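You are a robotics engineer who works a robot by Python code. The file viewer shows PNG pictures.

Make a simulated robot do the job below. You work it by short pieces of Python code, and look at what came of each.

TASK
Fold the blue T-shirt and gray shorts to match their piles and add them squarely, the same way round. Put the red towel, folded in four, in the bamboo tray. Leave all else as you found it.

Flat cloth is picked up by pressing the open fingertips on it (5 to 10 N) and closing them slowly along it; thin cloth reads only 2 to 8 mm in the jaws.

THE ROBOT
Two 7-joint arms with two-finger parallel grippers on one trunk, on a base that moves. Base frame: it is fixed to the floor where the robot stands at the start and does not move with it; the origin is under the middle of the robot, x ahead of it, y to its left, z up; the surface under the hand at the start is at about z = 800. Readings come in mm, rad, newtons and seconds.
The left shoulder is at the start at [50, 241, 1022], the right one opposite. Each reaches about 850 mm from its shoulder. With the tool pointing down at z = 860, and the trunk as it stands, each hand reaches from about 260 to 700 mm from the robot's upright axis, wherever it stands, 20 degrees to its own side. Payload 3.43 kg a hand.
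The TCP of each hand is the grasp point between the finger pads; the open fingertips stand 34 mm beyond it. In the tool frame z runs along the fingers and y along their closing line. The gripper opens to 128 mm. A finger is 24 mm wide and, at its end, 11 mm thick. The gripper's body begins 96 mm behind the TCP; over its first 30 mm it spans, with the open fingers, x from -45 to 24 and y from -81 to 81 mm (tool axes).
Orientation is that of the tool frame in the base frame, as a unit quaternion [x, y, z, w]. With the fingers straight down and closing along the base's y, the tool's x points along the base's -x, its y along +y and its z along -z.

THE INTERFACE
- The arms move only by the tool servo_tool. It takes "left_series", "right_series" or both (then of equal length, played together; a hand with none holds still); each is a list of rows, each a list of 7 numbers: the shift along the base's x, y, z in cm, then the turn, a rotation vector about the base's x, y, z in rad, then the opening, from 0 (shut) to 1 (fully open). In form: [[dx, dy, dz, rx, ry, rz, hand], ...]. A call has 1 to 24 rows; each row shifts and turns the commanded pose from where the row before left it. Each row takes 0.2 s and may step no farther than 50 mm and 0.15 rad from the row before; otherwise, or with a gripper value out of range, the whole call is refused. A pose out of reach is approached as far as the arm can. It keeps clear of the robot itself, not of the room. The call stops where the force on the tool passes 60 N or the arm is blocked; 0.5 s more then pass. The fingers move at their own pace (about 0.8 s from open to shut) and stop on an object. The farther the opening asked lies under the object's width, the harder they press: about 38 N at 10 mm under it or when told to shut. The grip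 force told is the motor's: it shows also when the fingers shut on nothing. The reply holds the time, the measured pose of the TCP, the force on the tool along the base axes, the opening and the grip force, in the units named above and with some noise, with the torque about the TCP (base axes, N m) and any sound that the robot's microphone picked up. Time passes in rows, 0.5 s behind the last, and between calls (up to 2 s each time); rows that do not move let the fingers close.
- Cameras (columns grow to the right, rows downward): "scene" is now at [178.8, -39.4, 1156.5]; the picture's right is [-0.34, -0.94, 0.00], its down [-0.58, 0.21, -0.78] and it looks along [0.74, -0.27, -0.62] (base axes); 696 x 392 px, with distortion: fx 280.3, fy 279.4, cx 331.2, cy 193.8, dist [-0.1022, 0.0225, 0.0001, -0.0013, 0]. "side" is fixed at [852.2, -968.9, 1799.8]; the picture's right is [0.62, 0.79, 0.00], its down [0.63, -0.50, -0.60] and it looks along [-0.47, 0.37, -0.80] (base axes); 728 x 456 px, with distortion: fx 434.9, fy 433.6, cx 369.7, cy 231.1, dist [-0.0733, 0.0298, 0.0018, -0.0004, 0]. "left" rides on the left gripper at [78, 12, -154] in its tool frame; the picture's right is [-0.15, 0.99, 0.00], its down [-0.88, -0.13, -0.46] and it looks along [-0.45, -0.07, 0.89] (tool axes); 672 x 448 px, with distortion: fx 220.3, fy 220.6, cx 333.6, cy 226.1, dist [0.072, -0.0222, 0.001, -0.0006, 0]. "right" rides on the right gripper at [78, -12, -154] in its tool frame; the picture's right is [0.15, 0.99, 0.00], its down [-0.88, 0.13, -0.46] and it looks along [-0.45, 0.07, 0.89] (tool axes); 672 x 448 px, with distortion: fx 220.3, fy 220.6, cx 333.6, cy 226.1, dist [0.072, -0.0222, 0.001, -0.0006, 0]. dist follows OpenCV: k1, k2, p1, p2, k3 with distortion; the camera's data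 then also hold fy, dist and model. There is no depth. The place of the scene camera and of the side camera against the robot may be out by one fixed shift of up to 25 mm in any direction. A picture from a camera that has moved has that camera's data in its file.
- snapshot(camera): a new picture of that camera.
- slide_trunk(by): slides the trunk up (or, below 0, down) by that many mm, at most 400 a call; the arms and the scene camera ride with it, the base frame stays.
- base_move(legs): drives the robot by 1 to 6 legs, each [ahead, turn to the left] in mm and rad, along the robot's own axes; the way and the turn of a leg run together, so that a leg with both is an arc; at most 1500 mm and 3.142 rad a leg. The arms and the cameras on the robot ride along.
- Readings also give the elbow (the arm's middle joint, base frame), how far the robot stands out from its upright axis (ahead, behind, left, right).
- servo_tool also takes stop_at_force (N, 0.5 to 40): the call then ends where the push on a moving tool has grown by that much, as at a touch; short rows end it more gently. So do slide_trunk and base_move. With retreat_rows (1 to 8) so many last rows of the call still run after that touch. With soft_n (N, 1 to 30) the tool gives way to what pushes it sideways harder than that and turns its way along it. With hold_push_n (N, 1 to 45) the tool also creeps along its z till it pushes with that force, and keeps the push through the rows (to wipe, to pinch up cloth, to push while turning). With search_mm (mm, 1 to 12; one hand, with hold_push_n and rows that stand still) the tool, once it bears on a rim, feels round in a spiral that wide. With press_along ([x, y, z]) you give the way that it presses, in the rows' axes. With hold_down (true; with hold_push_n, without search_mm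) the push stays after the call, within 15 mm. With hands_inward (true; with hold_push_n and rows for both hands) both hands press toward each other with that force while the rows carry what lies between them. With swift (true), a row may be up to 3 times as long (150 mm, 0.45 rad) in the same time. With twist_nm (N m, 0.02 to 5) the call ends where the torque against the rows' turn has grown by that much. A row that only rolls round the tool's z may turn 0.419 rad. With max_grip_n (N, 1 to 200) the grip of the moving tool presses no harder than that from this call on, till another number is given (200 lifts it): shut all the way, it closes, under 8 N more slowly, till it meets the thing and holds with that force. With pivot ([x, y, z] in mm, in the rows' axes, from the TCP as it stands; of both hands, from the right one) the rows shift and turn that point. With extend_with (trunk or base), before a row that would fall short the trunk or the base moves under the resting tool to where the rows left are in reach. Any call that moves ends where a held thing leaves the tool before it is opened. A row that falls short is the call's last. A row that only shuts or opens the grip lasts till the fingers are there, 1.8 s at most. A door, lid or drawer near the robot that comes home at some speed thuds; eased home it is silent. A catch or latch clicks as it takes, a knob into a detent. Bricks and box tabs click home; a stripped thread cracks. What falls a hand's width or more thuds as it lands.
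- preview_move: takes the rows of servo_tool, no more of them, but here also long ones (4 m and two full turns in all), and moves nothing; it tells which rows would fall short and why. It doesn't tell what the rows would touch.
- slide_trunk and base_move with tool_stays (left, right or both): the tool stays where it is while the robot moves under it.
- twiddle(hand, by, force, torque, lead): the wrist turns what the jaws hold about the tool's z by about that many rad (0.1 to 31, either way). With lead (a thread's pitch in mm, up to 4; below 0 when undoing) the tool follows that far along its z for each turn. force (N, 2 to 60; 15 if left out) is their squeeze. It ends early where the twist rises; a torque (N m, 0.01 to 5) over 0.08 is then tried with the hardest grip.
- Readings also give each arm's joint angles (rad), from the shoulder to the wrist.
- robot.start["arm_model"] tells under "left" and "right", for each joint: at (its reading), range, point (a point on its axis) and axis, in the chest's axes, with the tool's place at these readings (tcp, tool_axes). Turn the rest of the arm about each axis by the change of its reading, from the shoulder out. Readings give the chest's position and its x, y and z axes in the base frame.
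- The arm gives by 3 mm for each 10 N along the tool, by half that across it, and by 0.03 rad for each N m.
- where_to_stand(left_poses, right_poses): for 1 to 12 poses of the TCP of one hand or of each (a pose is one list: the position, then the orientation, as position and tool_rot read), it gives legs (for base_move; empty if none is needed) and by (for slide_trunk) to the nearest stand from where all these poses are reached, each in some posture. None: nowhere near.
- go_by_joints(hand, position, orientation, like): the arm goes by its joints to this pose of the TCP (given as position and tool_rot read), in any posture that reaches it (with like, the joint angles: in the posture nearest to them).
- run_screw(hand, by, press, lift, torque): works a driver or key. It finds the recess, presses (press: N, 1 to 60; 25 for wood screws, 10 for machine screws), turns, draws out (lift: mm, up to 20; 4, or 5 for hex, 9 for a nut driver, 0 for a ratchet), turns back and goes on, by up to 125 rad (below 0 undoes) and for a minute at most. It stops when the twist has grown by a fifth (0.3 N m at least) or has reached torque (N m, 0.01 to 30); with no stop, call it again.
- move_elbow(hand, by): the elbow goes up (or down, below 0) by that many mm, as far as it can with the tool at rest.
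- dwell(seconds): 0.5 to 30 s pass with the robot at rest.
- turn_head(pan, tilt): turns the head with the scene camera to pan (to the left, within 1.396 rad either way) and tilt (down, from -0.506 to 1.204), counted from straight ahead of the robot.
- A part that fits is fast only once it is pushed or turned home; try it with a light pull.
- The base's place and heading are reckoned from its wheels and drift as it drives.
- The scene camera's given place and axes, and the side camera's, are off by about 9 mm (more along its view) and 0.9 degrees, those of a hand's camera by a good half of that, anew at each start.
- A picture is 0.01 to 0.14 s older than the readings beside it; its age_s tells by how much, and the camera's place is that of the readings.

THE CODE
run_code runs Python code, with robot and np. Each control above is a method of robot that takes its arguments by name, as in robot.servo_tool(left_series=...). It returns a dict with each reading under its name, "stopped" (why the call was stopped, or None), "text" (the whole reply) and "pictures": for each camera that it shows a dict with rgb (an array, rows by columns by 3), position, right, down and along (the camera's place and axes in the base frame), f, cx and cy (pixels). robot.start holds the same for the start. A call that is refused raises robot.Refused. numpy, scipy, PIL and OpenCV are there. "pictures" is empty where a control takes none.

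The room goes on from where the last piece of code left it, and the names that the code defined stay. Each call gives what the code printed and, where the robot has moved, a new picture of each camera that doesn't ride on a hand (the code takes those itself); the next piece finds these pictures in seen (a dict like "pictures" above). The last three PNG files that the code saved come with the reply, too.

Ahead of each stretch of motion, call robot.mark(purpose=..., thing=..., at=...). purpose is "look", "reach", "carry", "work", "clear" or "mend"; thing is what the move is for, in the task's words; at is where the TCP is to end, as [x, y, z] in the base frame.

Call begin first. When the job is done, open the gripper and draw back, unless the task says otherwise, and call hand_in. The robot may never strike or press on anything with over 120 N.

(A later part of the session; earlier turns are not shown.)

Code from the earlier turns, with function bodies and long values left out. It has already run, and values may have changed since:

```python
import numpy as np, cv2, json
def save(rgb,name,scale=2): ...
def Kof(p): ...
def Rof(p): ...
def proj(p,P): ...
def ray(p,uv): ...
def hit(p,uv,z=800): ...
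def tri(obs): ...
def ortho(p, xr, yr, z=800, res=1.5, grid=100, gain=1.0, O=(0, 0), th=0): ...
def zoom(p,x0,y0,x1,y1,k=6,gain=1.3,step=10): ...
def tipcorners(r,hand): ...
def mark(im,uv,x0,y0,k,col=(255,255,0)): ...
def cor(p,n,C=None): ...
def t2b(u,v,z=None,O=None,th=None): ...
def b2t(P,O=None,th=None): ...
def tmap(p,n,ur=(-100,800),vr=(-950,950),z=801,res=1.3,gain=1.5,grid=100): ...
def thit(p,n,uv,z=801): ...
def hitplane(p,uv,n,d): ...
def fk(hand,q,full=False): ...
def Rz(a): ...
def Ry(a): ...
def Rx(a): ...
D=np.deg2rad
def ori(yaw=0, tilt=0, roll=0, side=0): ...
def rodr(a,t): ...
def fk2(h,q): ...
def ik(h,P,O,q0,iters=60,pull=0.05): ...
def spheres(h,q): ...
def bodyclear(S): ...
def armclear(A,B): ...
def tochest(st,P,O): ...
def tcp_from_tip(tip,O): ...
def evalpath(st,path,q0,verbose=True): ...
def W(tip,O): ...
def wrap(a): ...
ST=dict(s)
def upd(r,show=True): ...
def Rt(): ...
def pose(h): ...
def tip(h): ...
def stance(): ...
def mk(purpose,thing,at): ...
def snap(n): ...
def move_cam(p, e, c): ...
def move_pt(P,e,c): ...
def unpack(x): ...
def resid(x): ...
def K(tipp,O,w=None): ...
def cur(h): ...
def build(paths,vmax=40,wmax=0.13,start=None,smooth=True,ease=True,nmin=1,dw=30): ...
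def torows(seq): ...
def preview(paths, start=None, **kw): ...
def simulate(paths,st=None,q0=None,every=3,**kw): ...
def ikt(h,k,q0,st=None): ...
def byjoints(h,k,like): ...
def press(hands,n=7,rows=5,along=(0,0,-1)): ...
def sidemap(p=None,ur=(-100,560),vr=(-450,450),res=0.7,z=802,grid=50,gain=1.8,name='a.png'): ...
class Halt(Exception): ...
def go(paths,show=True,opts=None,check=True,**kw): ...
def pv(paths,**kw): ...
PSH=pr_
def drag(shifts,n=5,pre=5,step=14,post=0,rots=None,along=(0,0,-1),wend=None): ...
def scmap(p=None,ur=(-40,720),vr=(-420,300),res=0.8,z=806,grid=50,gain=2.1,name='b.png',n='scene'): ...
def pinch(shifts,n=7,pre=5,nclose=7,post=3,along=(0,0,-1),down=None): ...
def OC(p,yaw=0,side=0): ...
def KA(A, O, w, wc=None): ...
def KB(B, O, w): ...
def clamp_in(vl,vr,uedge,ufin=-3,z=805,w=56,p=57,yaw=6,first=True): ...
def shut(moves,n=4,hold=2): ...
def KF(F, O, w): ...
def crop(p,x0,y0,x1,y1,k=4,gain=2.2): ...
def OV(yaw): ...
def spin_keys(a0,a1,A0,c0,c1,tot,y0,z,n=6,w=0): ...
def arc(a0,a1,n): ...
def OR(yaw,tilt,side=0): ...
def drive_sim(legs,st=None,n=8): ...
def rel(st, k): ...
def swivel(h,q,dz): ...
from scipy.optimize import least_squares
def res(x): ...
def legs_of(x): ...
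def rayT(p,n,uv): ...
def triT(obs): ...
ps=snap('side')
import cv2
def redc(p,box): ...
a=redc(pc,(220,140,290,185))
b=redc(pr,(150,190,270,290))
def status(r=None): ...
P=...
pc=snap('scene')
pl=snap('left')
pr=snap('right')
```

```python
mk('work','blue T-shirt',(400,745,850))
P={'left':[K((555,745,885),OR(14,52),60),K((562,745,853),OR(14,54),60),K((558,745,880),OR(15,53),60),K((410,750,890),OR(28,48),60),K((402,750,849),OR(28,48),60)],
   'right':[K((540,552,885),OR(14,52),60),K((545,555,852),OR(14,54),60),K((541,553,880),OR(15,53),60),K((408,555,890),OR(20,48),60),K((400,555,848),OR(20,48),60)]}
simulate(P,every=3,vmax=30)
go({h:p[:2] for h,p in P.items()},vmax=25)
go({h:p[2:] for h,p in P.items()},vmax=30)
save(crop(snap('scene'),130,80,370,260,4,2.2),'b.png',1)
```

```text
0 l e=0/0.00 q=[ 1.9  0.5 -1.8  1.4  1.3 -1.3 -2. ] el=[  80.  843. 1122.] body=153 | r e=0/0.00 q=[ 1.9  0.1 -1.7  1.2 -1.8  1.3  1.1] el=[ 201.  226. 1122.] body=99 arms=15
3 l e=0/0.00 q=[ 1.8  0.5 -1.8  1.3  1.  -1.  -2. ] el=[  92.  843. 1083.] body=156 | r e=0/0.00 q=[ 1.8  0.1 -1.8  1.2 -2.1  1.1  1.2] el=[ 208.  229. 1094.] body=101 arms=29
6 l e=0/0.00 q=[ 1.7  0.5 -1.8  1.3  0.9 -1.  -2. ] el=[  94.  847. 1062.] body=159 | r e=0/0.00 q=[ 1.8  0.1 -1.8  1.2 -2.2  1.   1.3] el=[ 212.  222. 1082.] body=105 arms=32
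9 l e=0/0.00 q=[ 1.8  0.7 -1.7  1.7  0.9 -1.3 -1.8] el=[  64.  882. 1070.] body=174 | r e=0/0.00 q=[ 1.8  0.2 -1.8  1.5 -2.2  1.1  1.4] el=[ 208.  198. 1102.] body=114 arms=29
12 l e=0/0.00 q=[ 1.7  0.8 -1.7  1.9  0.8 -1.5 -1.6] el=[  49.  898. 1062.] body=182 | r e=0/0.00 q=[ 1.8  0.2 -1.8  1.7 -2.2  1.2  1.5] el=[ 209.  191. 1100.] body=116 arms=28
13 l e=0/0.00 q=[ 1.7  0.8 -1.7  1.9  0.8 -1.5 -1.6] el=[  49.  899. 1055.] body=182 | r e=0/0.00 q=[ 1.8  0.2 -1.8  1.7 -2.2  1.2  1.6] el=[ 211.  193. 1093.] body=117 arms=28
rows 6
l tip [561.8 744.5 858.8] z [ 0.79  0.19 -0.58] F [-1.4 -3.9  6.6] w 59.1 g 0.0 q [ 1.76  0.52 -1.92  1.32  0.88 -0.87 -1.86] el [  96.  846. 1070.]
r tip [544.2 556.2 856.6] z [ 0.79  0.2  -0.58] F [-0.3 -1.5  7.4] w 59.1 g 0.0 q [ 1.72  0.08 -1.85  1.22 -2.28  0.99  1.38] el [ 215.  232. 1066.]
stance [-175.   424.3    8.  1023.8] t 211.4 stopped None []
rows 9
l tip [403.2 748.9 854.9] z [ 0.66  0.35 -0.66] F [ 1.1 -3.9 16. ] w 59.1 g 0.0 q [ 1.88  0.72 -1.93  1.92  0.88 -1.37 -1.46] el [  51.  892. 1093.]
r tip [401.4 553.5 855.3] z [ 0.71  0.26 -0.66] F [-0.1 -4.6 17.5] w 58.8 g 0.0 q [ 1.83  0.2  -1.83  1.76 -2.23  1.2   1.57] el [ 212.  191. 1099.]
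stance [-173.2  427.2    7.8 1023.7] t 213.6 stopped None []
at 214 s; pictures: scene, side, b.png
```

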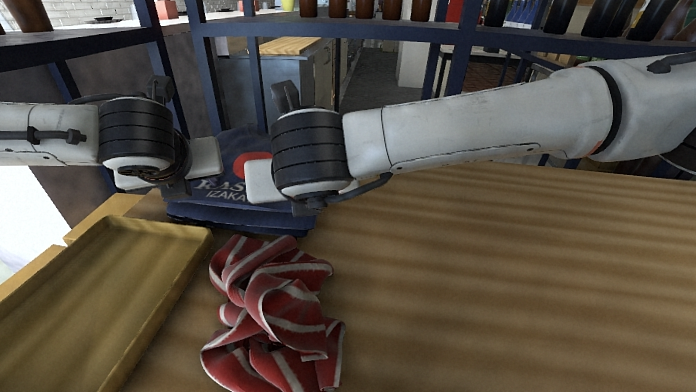

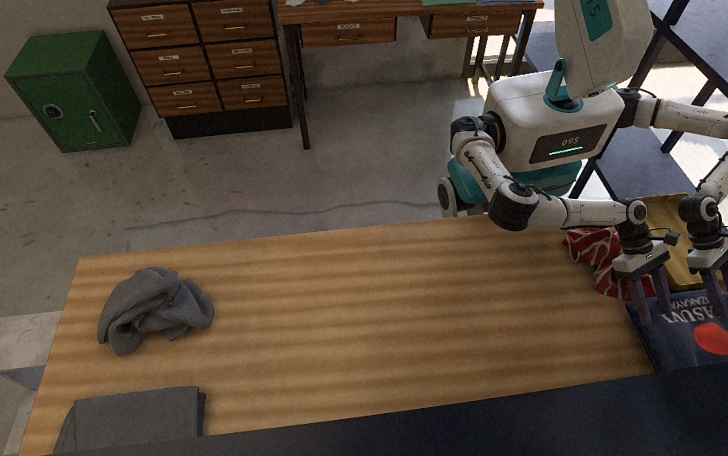

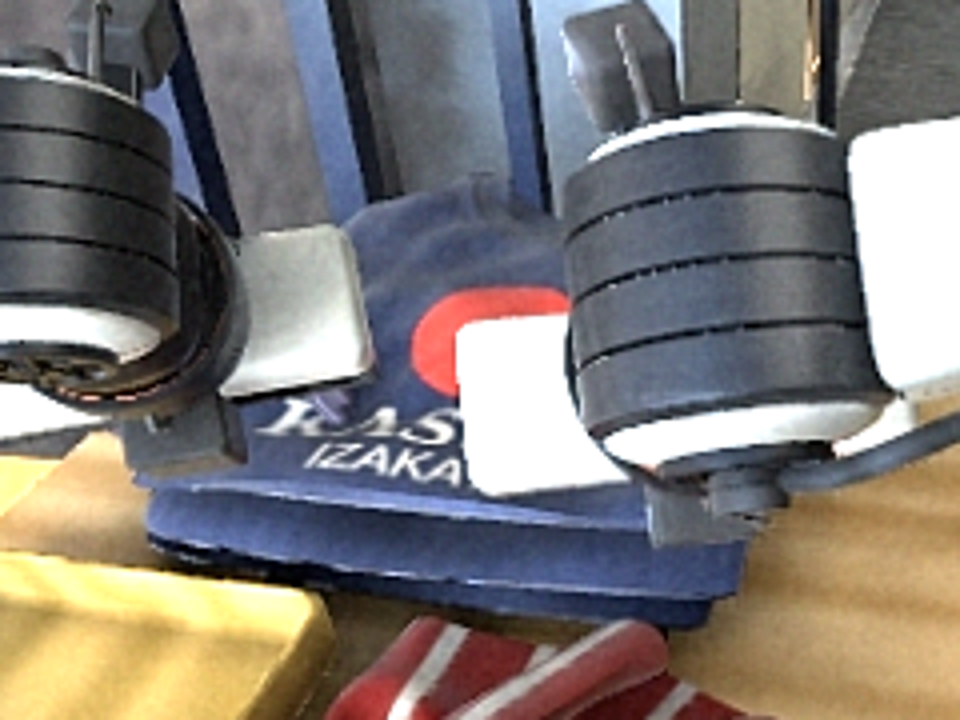

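```python
mk('clear','blue T-shirt',(400,640,985))
P={'left':[K((403,745,890),OR(28,46),60),K((400,650,985),OR(20,35),60)],
   'right':[K((400,550,890),OR(19,46),60),K((395,410,985),OR(12,35),60)]}
simulate(P,every=2,vmax=35)
go(P,vmax=35)
pc=snap('scene');pl=snap('left');pr=snap('right');ps=snap('side')
save(crop(pc,130,80,370,260,4,2.2),'b.png',1)
a=tmap(pl,'left',ur=(300,750),vr=(450,900),z=850,res=0.7,gain=2.4,grid=50)
b=tmap(pr,'right',ur=(300,750),vr=(450,900),z=850,res=0.7,gain=2.4,grid=50)
save(np.hstack([a,b]),'a.png',1)
save(np.hstack([crop(pl,0,0,672,448,1,1.8),crop(pr,0,0,672,448,1,1.8)]),'c.png',1)
```

```text
0 l e=0/0.00 q=[ 1.9  0.7 -1.9  1.9  0.9 -1.4 -1.5] el=[  52.  894. 1089.] body=178 | r e=0/0.00 q=[ 1.8  0.2 -1.8  1.8 -2.2  1.2  1.6] el=[ 210.  190. 1099.] body=118 arms=28
2 l e=0/0.00 q=[ 1.9  0.7 -1.8  1.9  1.  -1.4 -1.6] el=[  49.  892. 1105.] body=176 | r e=0/0.00 q=[ 1.9  0.2 -1.7  1.7 -2.   1.3  1.5] el=[ 203.  188. 1125.] body=115 arms=26
4 l e=0/0.00 q=[ 2.   0.7 -1.7  1.8  1.2 -1.5 -1.8] el=[  54.  877. 1127.] body=168 | r e=0/0.00 q=[ 2.   0.3 -1.7  1.7 -1.8  1.3  1.3] el=[ 191.  164. 1149.] body=121 arms=34
6 l e=0/0.00 q=[ 2.   0.6 -1.7  1.7  1.3 -1.5 -1.8] el=[  66.  853. 1144.] body=155 | r e=0/0.00 q=[ 2.1  0.4 -1.6  1.7 -1.7  1.4  1.2] el=[ 179.  124. 1160.] body=136 arms=50
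8 l e=0/0.00 q=[ 2.1  0.5 -1.6  1.6  1.4 -1.6 -1.8] el=[  76.  833. 1154.] body=145 | r e=0/0.00 q=[ 2.1  0.5 -1.6  1.7 -1.6  1.4  1.2] el=[ 167.   91. 1161.] body=149 arms=65
l tip [401.2 747.7 861.9] z [ 0.63  0.34 -0.69] F [ 0.9 -2.9 -0.8] w 59.1 g 0.1 q [ 1.91  0.71 -1.91  1.9   0.96 -1.38 -1.51] el [  50.  890. 1100.]
r tip [399.6 552.  865. ] z [ 0.68  0.23 -0.69] F [ 0.8 -1.2 -0.2] w 59.1 g 0.1 q [ 1.86  0.2  -1.8   1.73 -2.13  1.22  1.51] el [ 209.  193. 1108.]
stance [-173.3  427.2    7.8 1023.1] t 214.6 stopped stopped in row 3 (left hand): the arm was blocked; the commanded pose is now the measured one []
Traceback (most recent call last):
  File "code99", line 5, in <module>
    go(P,vmax=35)
    ~~^^^^^^^^^^^
  File "code32", line 16, in go
    raise Halt('stopped in rows %d-%d of %d'%(i,j,N))
Halt: stopped in rows 0-8 of 8
at 215 s; pictures: scene, side
```

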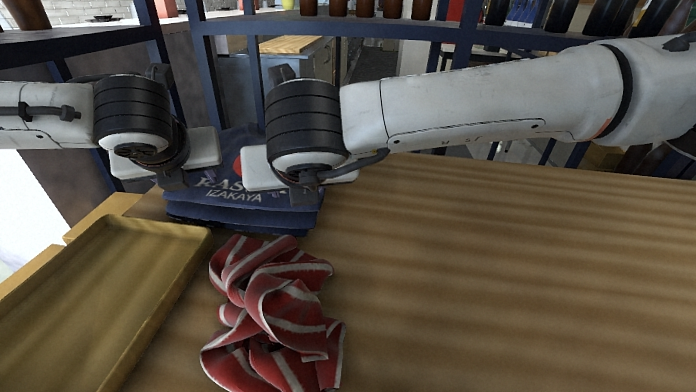

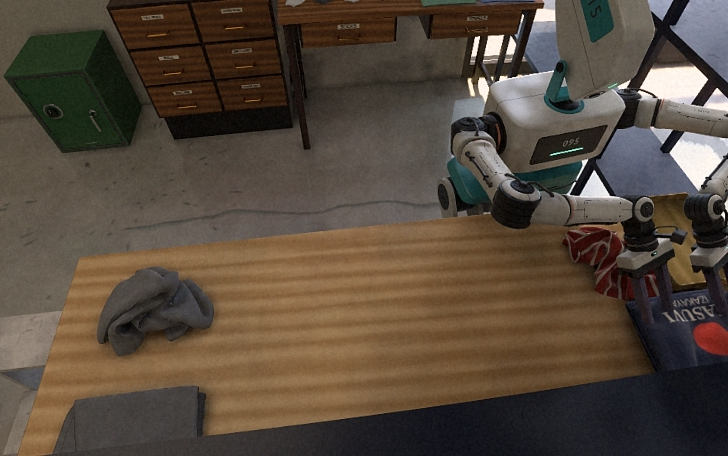

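```python
mk('look','rack beside the left elbow',tuple(tip('left')))
r=upd(robot.turn_head(pan=1.15,tilt=0.25))
pc=snap('scene');save(crop(pc,0,0,696,392,2,1.8),'b.png',1)
```

```text
l tip [401.4 747.7 862. ] z [ 0.63  0.34 -0.69] F [ 1.  -3.  -0.8] w 59.1 g 0.1 q [ 1.91  0.71 -1.91  1.9   0.96 -1.38 -1.51] el [  50.  890. 1100.]
r tip [400.2 552.  863.7] z [ 0.68  0.24 -0.69] F [ 0.5 -0.4 -0.1] w 59.1 g 0.1 q [ 1.86  0.2  -1.8   1.73 -2.13  1.22  1.51] el [ 209.  193. 1107.]
stance [-173.3  427.2    7.8 1023.1] t 216.4 stopped None []
at 216 s; pictures: scene, side, b.png
```

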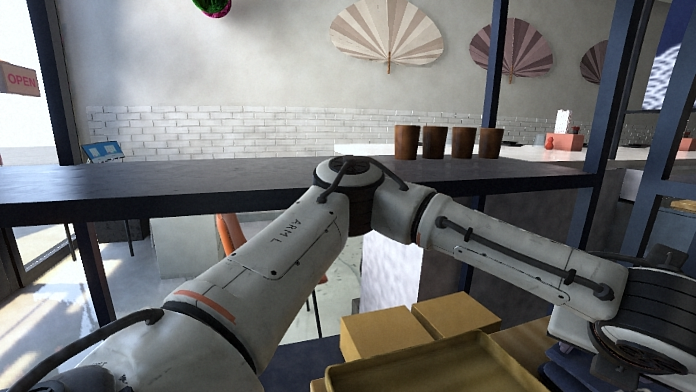

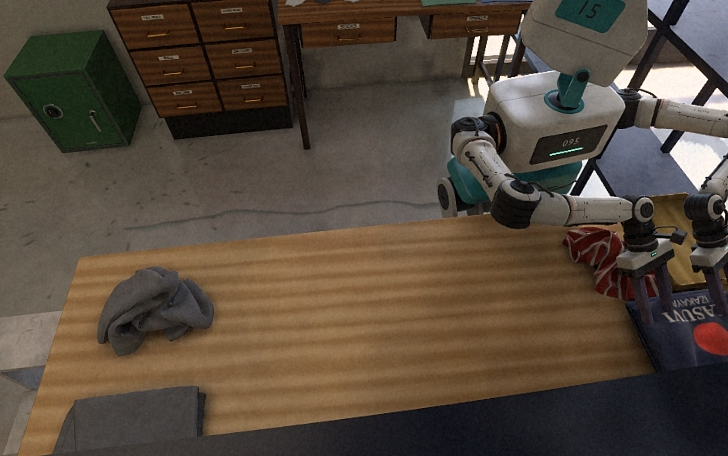

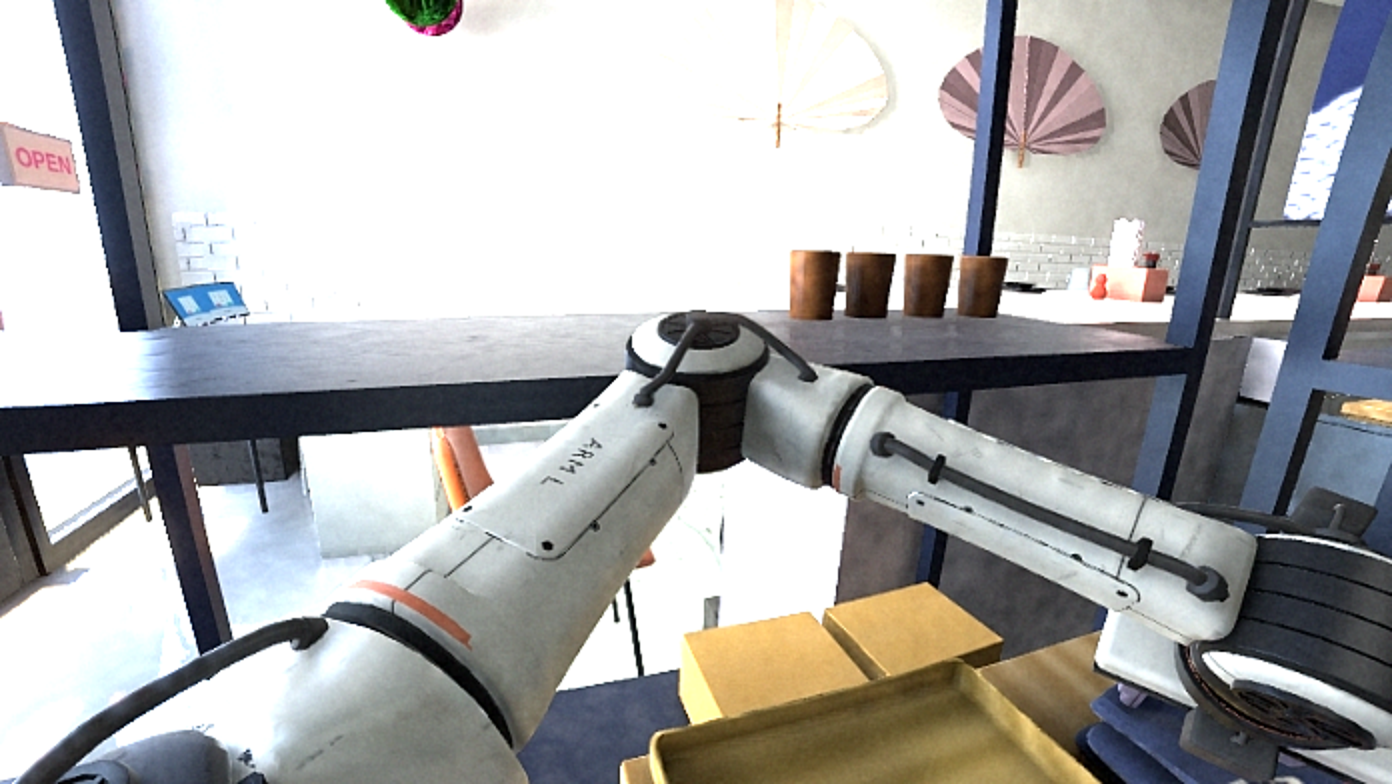

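```python
mk('mend','left elbow off the rack shelf',(400,650,985))
P={'left':[K((402,747,863),OR(40,46),60),K((404,735,895),OR(44,46),60),K((400,640,985),OR(26,35),60)],
   'right':[K((400,550,872),OR(29,46),60),K((400,520,905),OR(32,46),60),K((395,400,985),OR(16,35),60)]}
simulate(P,every=1,vmax=30,wmax=0.1)
go({h:p[:1] for h,p in P.items()},vmax=30,wmax=0.1)
save(crop(snap('scene'),0,0,696,392,2,1.8),'b.png',1)
```

```text
0 l e=0/0.00 q=[ 1.9  0.7 -1.9  1.9  1.  -1.4 -1.5] el=[  51.  892. 1096.] body=177 | r e=0/0.00 q=[ 1.9  0.2 -1.8  1.7 -2.1  1.2  1.5] el=[ 208.  193. 1106.] body=116 arms=26
1 l e=0/0.00 q=[ 1.9  0.7 -1.9  1.9  1.  -1.4 -1.5] el=[  58.  887. 1093.] body=174 | r e=0/0.00 q=[ 1.9  0.2 -1.8  1.7 -2.1  1.2  1.5] el=[ 208.  186. 1105.] body=119 arms=29
2 l e=0/0.00 q=[ 1.9  0.6 -1.8  1.8  1.  -1.5 -1.4] el=[  70.  874. 1092.] body=169 | r e=0/0.00 q=[ 1.9  0.3 -1.8  1.8 -2.1  1.1  1.4] el=[ 208.  171. 1104.] body=125 arms=37
3 l e=0/0.00 q=[ 1.9  0.6 -1.8  1.8  1.  -1.6 -1.4] el=[  81.  860. 1094.] body=162 | r e=0/0.00 q=[ 1.9  0.3 -1.8  1.8 -2.1  1.1  1.3] el=[ 206.  154. 1105.] body=132 arms=36
4 l e=0/0.00 q=[ 1.9  0.5 -1.8  1.7  1.  -1.6 -1.4] el=[  87.  849. 1104.] body=156 | r e=0/0.00 q=[ 1.9  0.4 -1.7  1.8 -2.   1.1  1.2] el=[ 199.  130. 1112.] body=140 arms=43
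5 l e=0/0.00 q=[ 1.9  0.5 -1.8  1.7  1.1 -1.6 -1.4] el=[  86.  844. 1115.] body=154 | r e=0/0.00 q=[ 1.9  0.5 -1.7  1.8 -2.   1.1  1.2] el=[ 193.  114. 1120.] body=145 arms=54
6 l e=0/0.00 q=[ 2.   0.5 -1.8  1.7  1.2 -1.6 -1.5] el=[  83.  842. 1125.] body=152 | r e=0/0.00 q=[ 2.   0.5 -1.7  1.8 -1.9  1.2  1.1] el=[ 186.  105. 1130.] body=148 arms=67
7 l e=0/0.00 q=[ 2.   0.5 -1.7  1.7  1.2 -1.6 -1.6] el=[  82.  838. 1135.] body=149 | r e=0/0.00 q=[ 2.   0.5 -1.7  1.8 -1.8  1.2  1.1] el=[ 180.   96. 1139.] body=150 arms=71
8 l e=0/0.00 q=[ 2.   0.5 -1.7  1.6  1.3 -1.6 -1.6] el=[  83.  830. 1144.] body=144 | r e=0/0.00 q=[ 2.   0.5 -1.6  1.8 -1.7  1.3  1.1] el=[ 173.   87. 1146.] body=153 arms=70
9 l e=0/0.00 q=[ 2.   0.4 -1.7  1.6  1.4 -1.6 -1.7] el=[  85.  819. 1153.] body=139 | r e=0/0.00 q=[ 2.1  0.6 -1.6  1.8 -1.7  1.4  1.1] el=[ 166.   78. 1152.] body=155 arms=68
10 l e=0/0.00 q=[ 2.1  0.4 -1.7  1.5  1.4 -1.6 -1.7] el=[  86.  812. 1159.] body=135 | r e=0/0.00 q=[ 2.1  0.6 -1.6  1.8 -1.6  1.4  1.1] el=[ 162.   73. 1155.] body=157 arms=67
rows 4
l tip [401.7 747.  862.2] z [ 0.55  0.46 -0.7 ] F [-0.4 -1.3 -1.4] w 59.1 g 0.1 q [ 1.89  0.58 -1.89  1.78  1.01 -1.53 -1.35] el [  77.  861. 1102.]
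r tip [400.1 550.2 871.8] z [ 0.63  0.35 -0.69] F [-0.6 -1.  -0.7] w 59.1 g 0.0 q [ 1.86  0.3  -1.78  1.78 -2.11  1.09  1.33] el [ 208.  161. 1106.]
stance [-173.3  427.2    7.8 1023.1] t 218.0 stopped None []
at 218 s; pictures: scene, side, b.png
```

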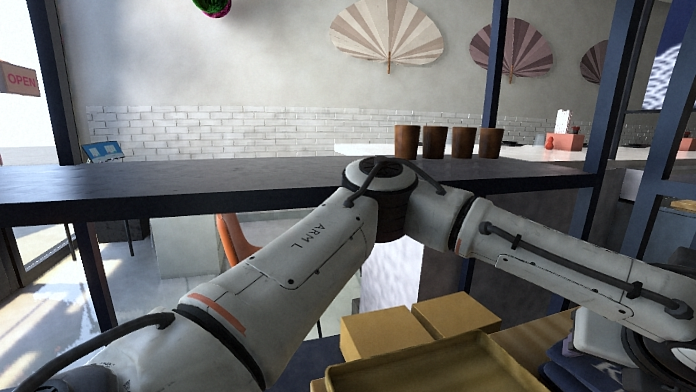

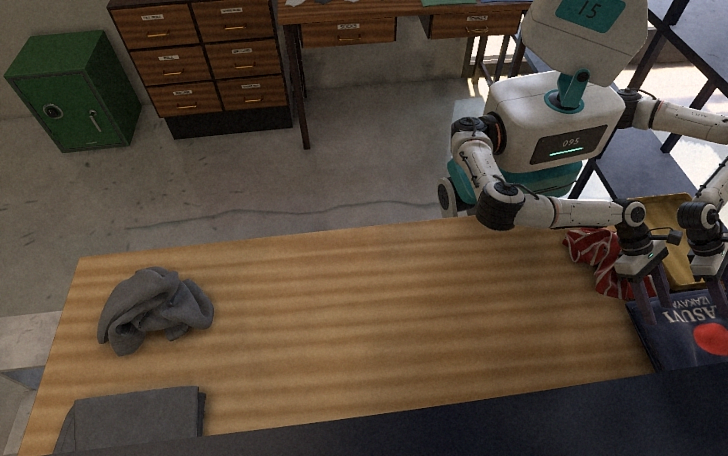

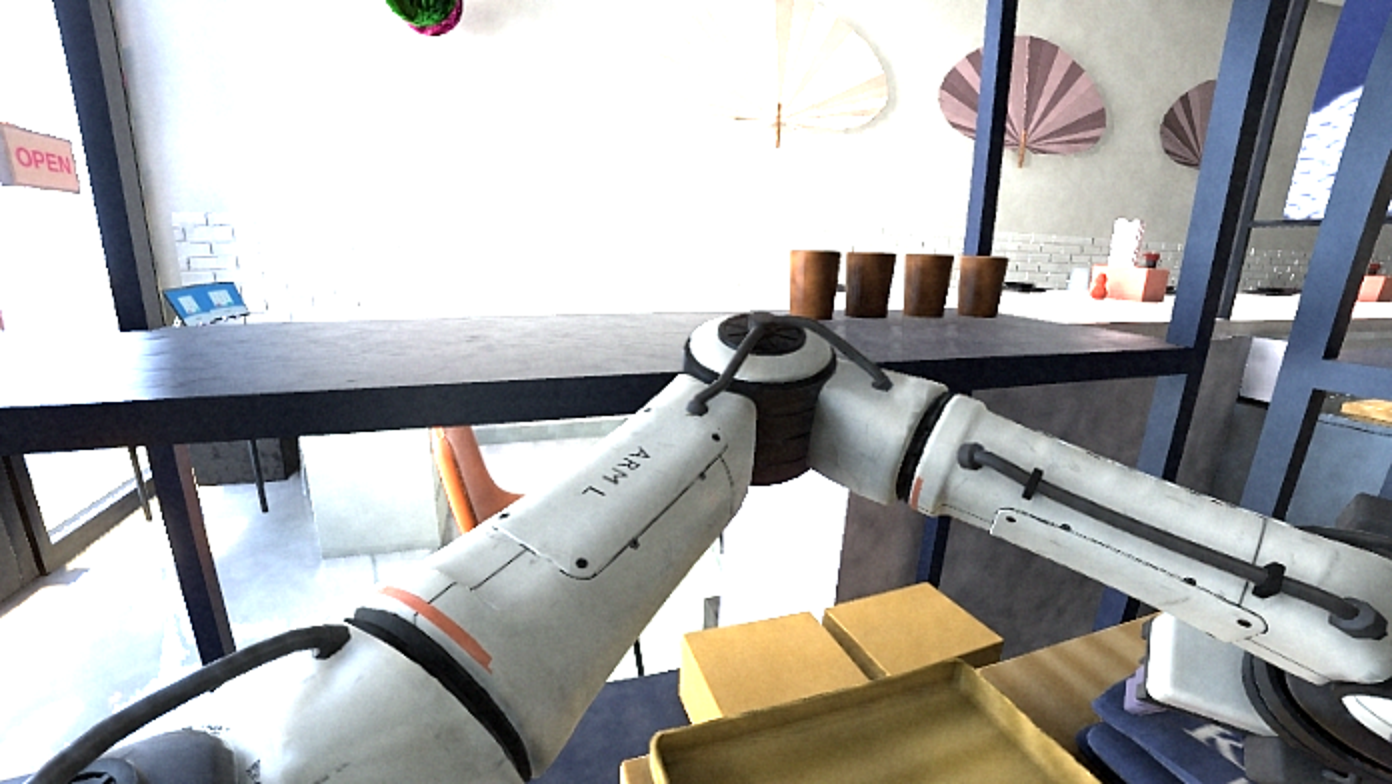

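```python
_go=go
def elbowmax(paths,**kw):
    if 'left' not in paths: return -1e9
    seqs=build(paths,**kw);st=stance();q=np.array(ST['left_joint angles']);m=-1e9
    for P_,O_,_ in seqs['left'][1:]:
        q=ik('left',*tochest(st,P_,O_),q,iters=16)[0];m=max(m,(Rz(D(st[2]))@fk2('left',q)[2][3])[1]+st[1])
    return m
def go(paths,show=True,opts=None,check=True,elim=862,**kw):
    if stance()[1]>250:
        m=elbowmax(paths,**kw)
        if m>elim: raise Halt('left elbow would reach v=%.0f'%m)
    return _go(paths,show=show,opts=opts,check=check,**kw)
mk('clear','blue T-shirt',(400,640,985))
go({h:p[1:] for h,p in P.items()},vmax=30,elim=866)
upd(robot.turn_head(pan=0.0,tilt=0.62),False)
pc=snap('scene');pl=snap('left');pr=snap('right');ps=snap('side')
save(crop(pc,130,80,370,260,4,2.2),'b.png',1)
a=tmap(pl,'left',ur=(300,750),vr=(450,900),z=850,res=0.7,gain=2.4,grid=50)
b=tmap(pr,'right',ur=(300,750),vr=(450,900),z=850,res=0.7,gain=2.4,grid=50)
save(np.hstack([a,b]),'a.png',1)
save(np.hstack([crop(pl,0,0,672,448,1,1.8),crop(pr,0,0,672,448,1,1.8)]),'c.png',1)
```

```text
rows 8
l tip [400.9 639.9 985.7] z [ 0.51  0.26 -0.82] F [-1.4 -1.5 -0.2] w 59.1 g 0.1 q [ 2.06  0.4  -1.65  1.52  1.41 -1.62 -1.75] el [  86.  809. 1158.]
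r tip [395.4 400.1 984.6] z [ 0.55  0.16 -0.82] F [-0.6  1.2 -0.4] w 59.1 g 0.2 q [ 2.12  0.58 -1.66  1.77 -1.61  1.38  1.07] el [ 160.   73. 1161.]
stance [-173.3  427.2    7.8 1021.8] t 220.2 stopped None []
at 222 s; pictures: scene, side, b.png, a.png, c.png
```

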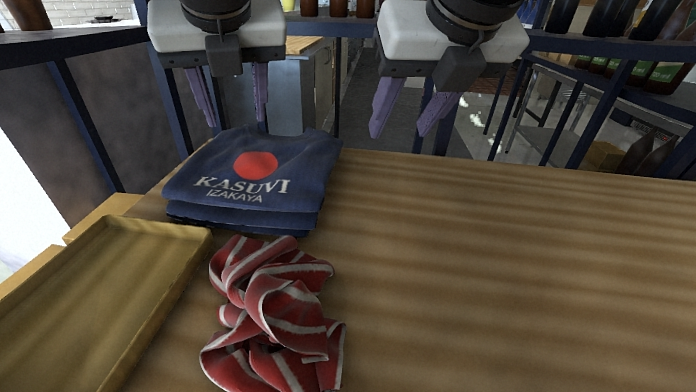

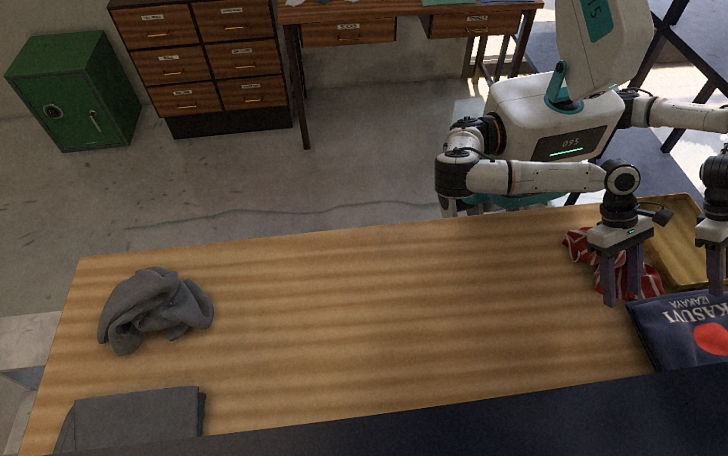

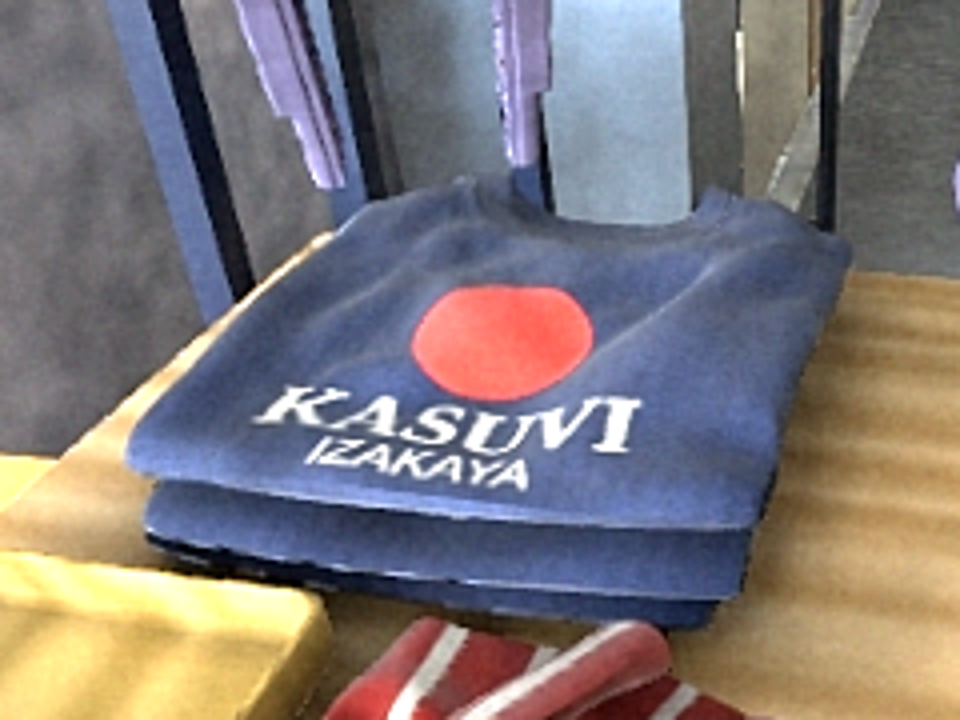

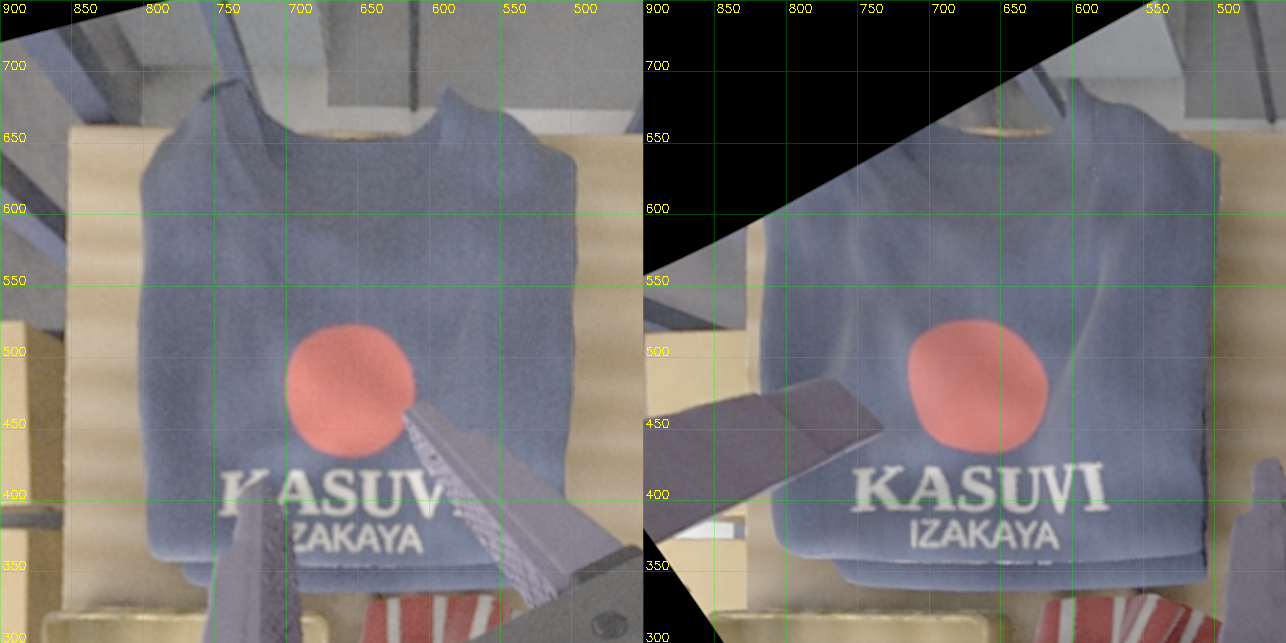

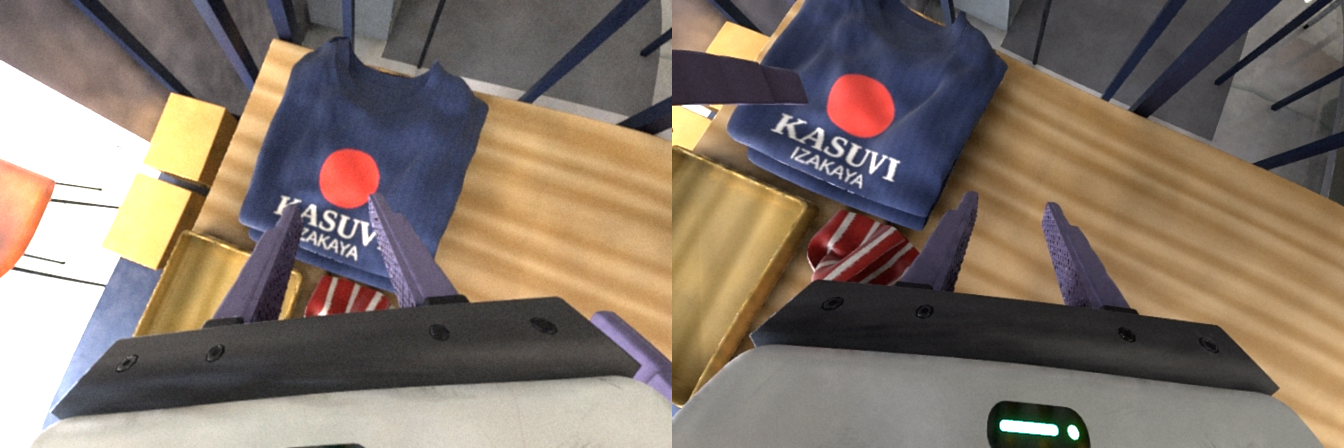

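```python
save(crop(PSH,0,0,672,448,2,1.7),'a.png',1)
save(crop(ps,40,245,240,456,5,1.9),'b.png',1)
sidemap(ps,ur=(0,520),vr=(-900,-400),res=0.5,z=820,name='c.png',gain=1.9)
```

```text
at 222 s; pictures: a.png, b.png, c.png
```

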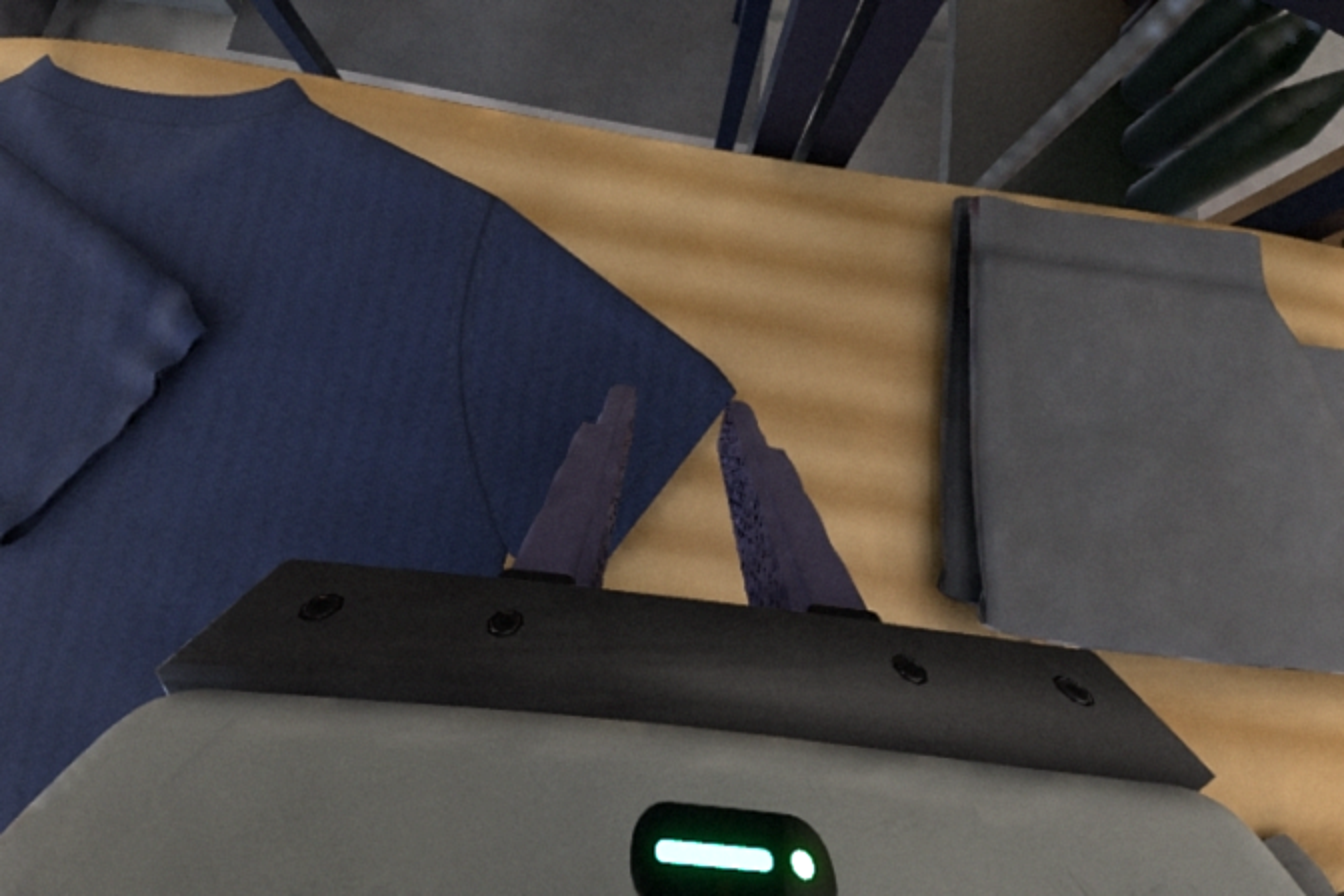

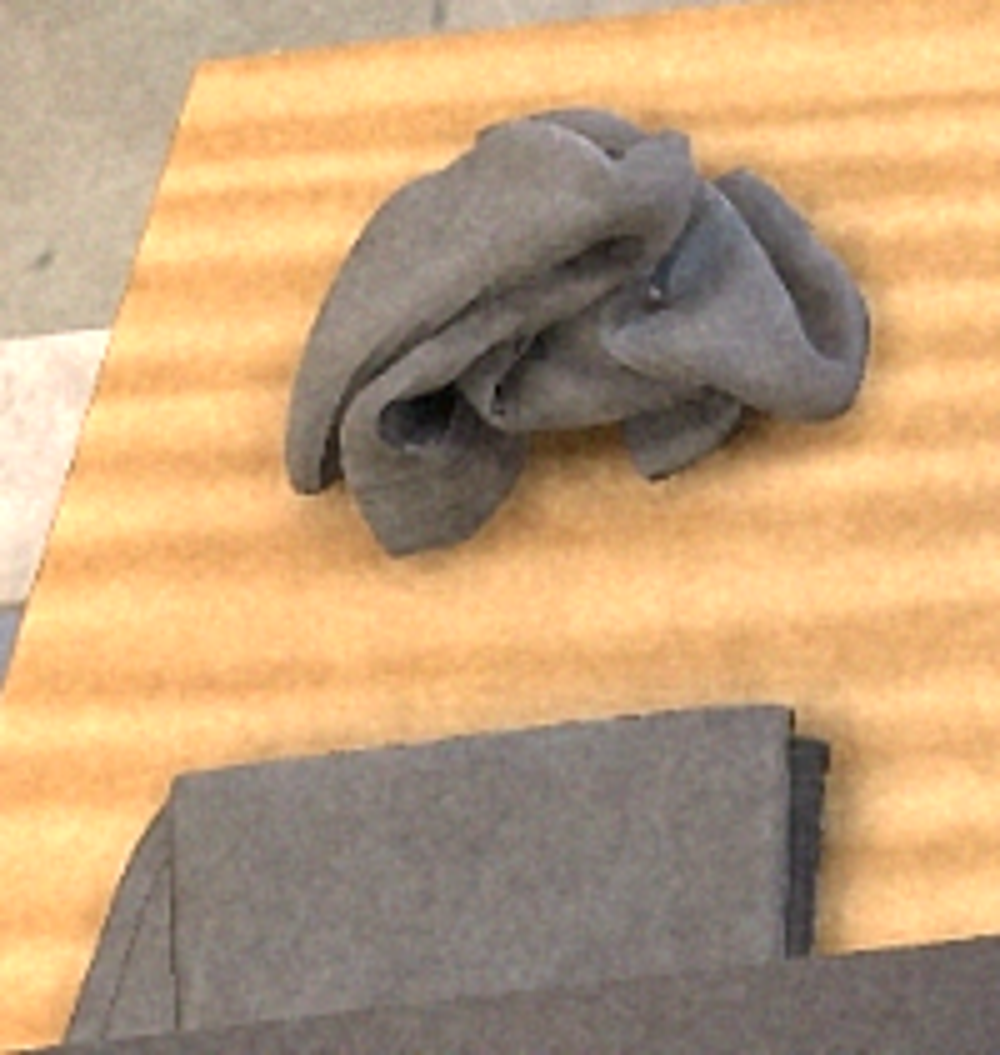

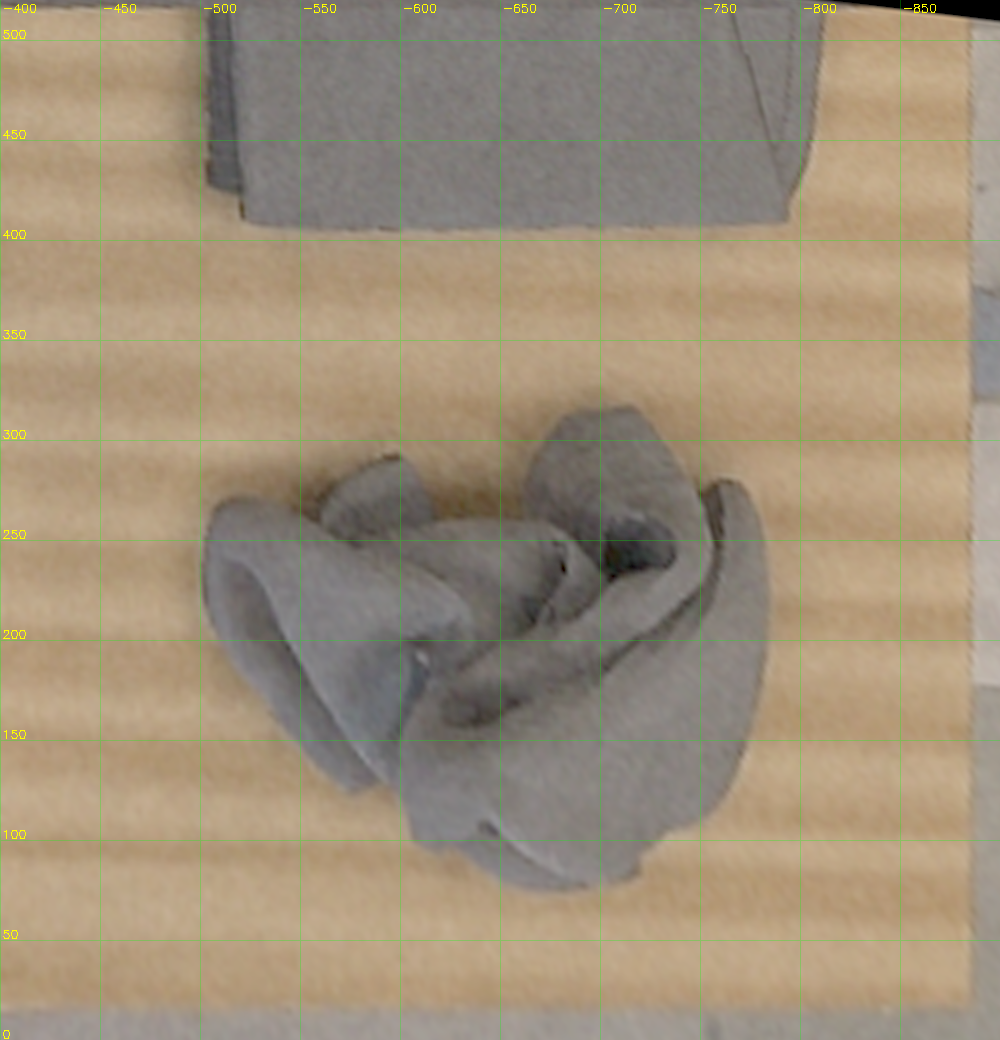

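```python
st=(-215,-390,-14)
def legs_of(x): return [[-130,D(-30)],[0,D(x[0])],[x[1],0],[140,D(x[2])]]
s=least_squares(res,[-60,600,70]);legs=[[float(a),float(b)] for a,b in legs_of(s.x)];print(np.round(legs,3),drive_sim(legs,n=2).round(2))
mk('reach','gray shorts',(330,-520,985))
r=upd(robot.base_move(legs=legs))
pc=snap('scene');pl=snap('left');pr=snap('right');ps=snap('side')
save(np.hstack([crop(pl,0,0,672,448,1,1.5),crop(pr,0,0,672,448,1,1.5)]),'c.png',1)
scmap(pc,ur=(0,750),vr=(-950,-300),res=0.7,z=815,name='b.png',gain=2.0)
```

```text
[[-130.      -0.524]
 [   0.      -1.176]
 [ 731.155    0.   ]
 [ 140.       1.319]] [[-173.31  427.19    0.14]
 [-238.13  426.87   -0.13]
 [-300.82  443.34   -0.39]
 [-300.82  443.34   -0.98]
 [-300.82  443.34   -1.56]
 [-298.13   77.77   -1.56]
 [-295.45 -287.8    -1.56]
 [-272.72 -352.67   -0.9 ]
 [-215.   -390.     -0.24]]
l tip [ 453.6 -356.7  985.2] z [ 0.57  0.07 -0.82] F [-0.1 -1.7  1. ] w 59.1 g 0.1 q [ 2.05  0.4  -1.64  1.52  1.4  -1.62 -1.75] el [ 212.  -94. 1157.]
r tip [ 369.7 -582.   984.4] z [ 0.57 -0.03 -0.82] F [ 0.1  1.2 -0.2] w 59.1 g 0.1 q [ 2.12  0.59 -1.66  1.77 -1.61  1.38  1.07] el [  40. -815. 1161.]
stance [-160.8 -372.9  -11.  1021.8] t 233.6 stopped None []
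at 234 s; pictures: scene, side, c.png, b.png
```

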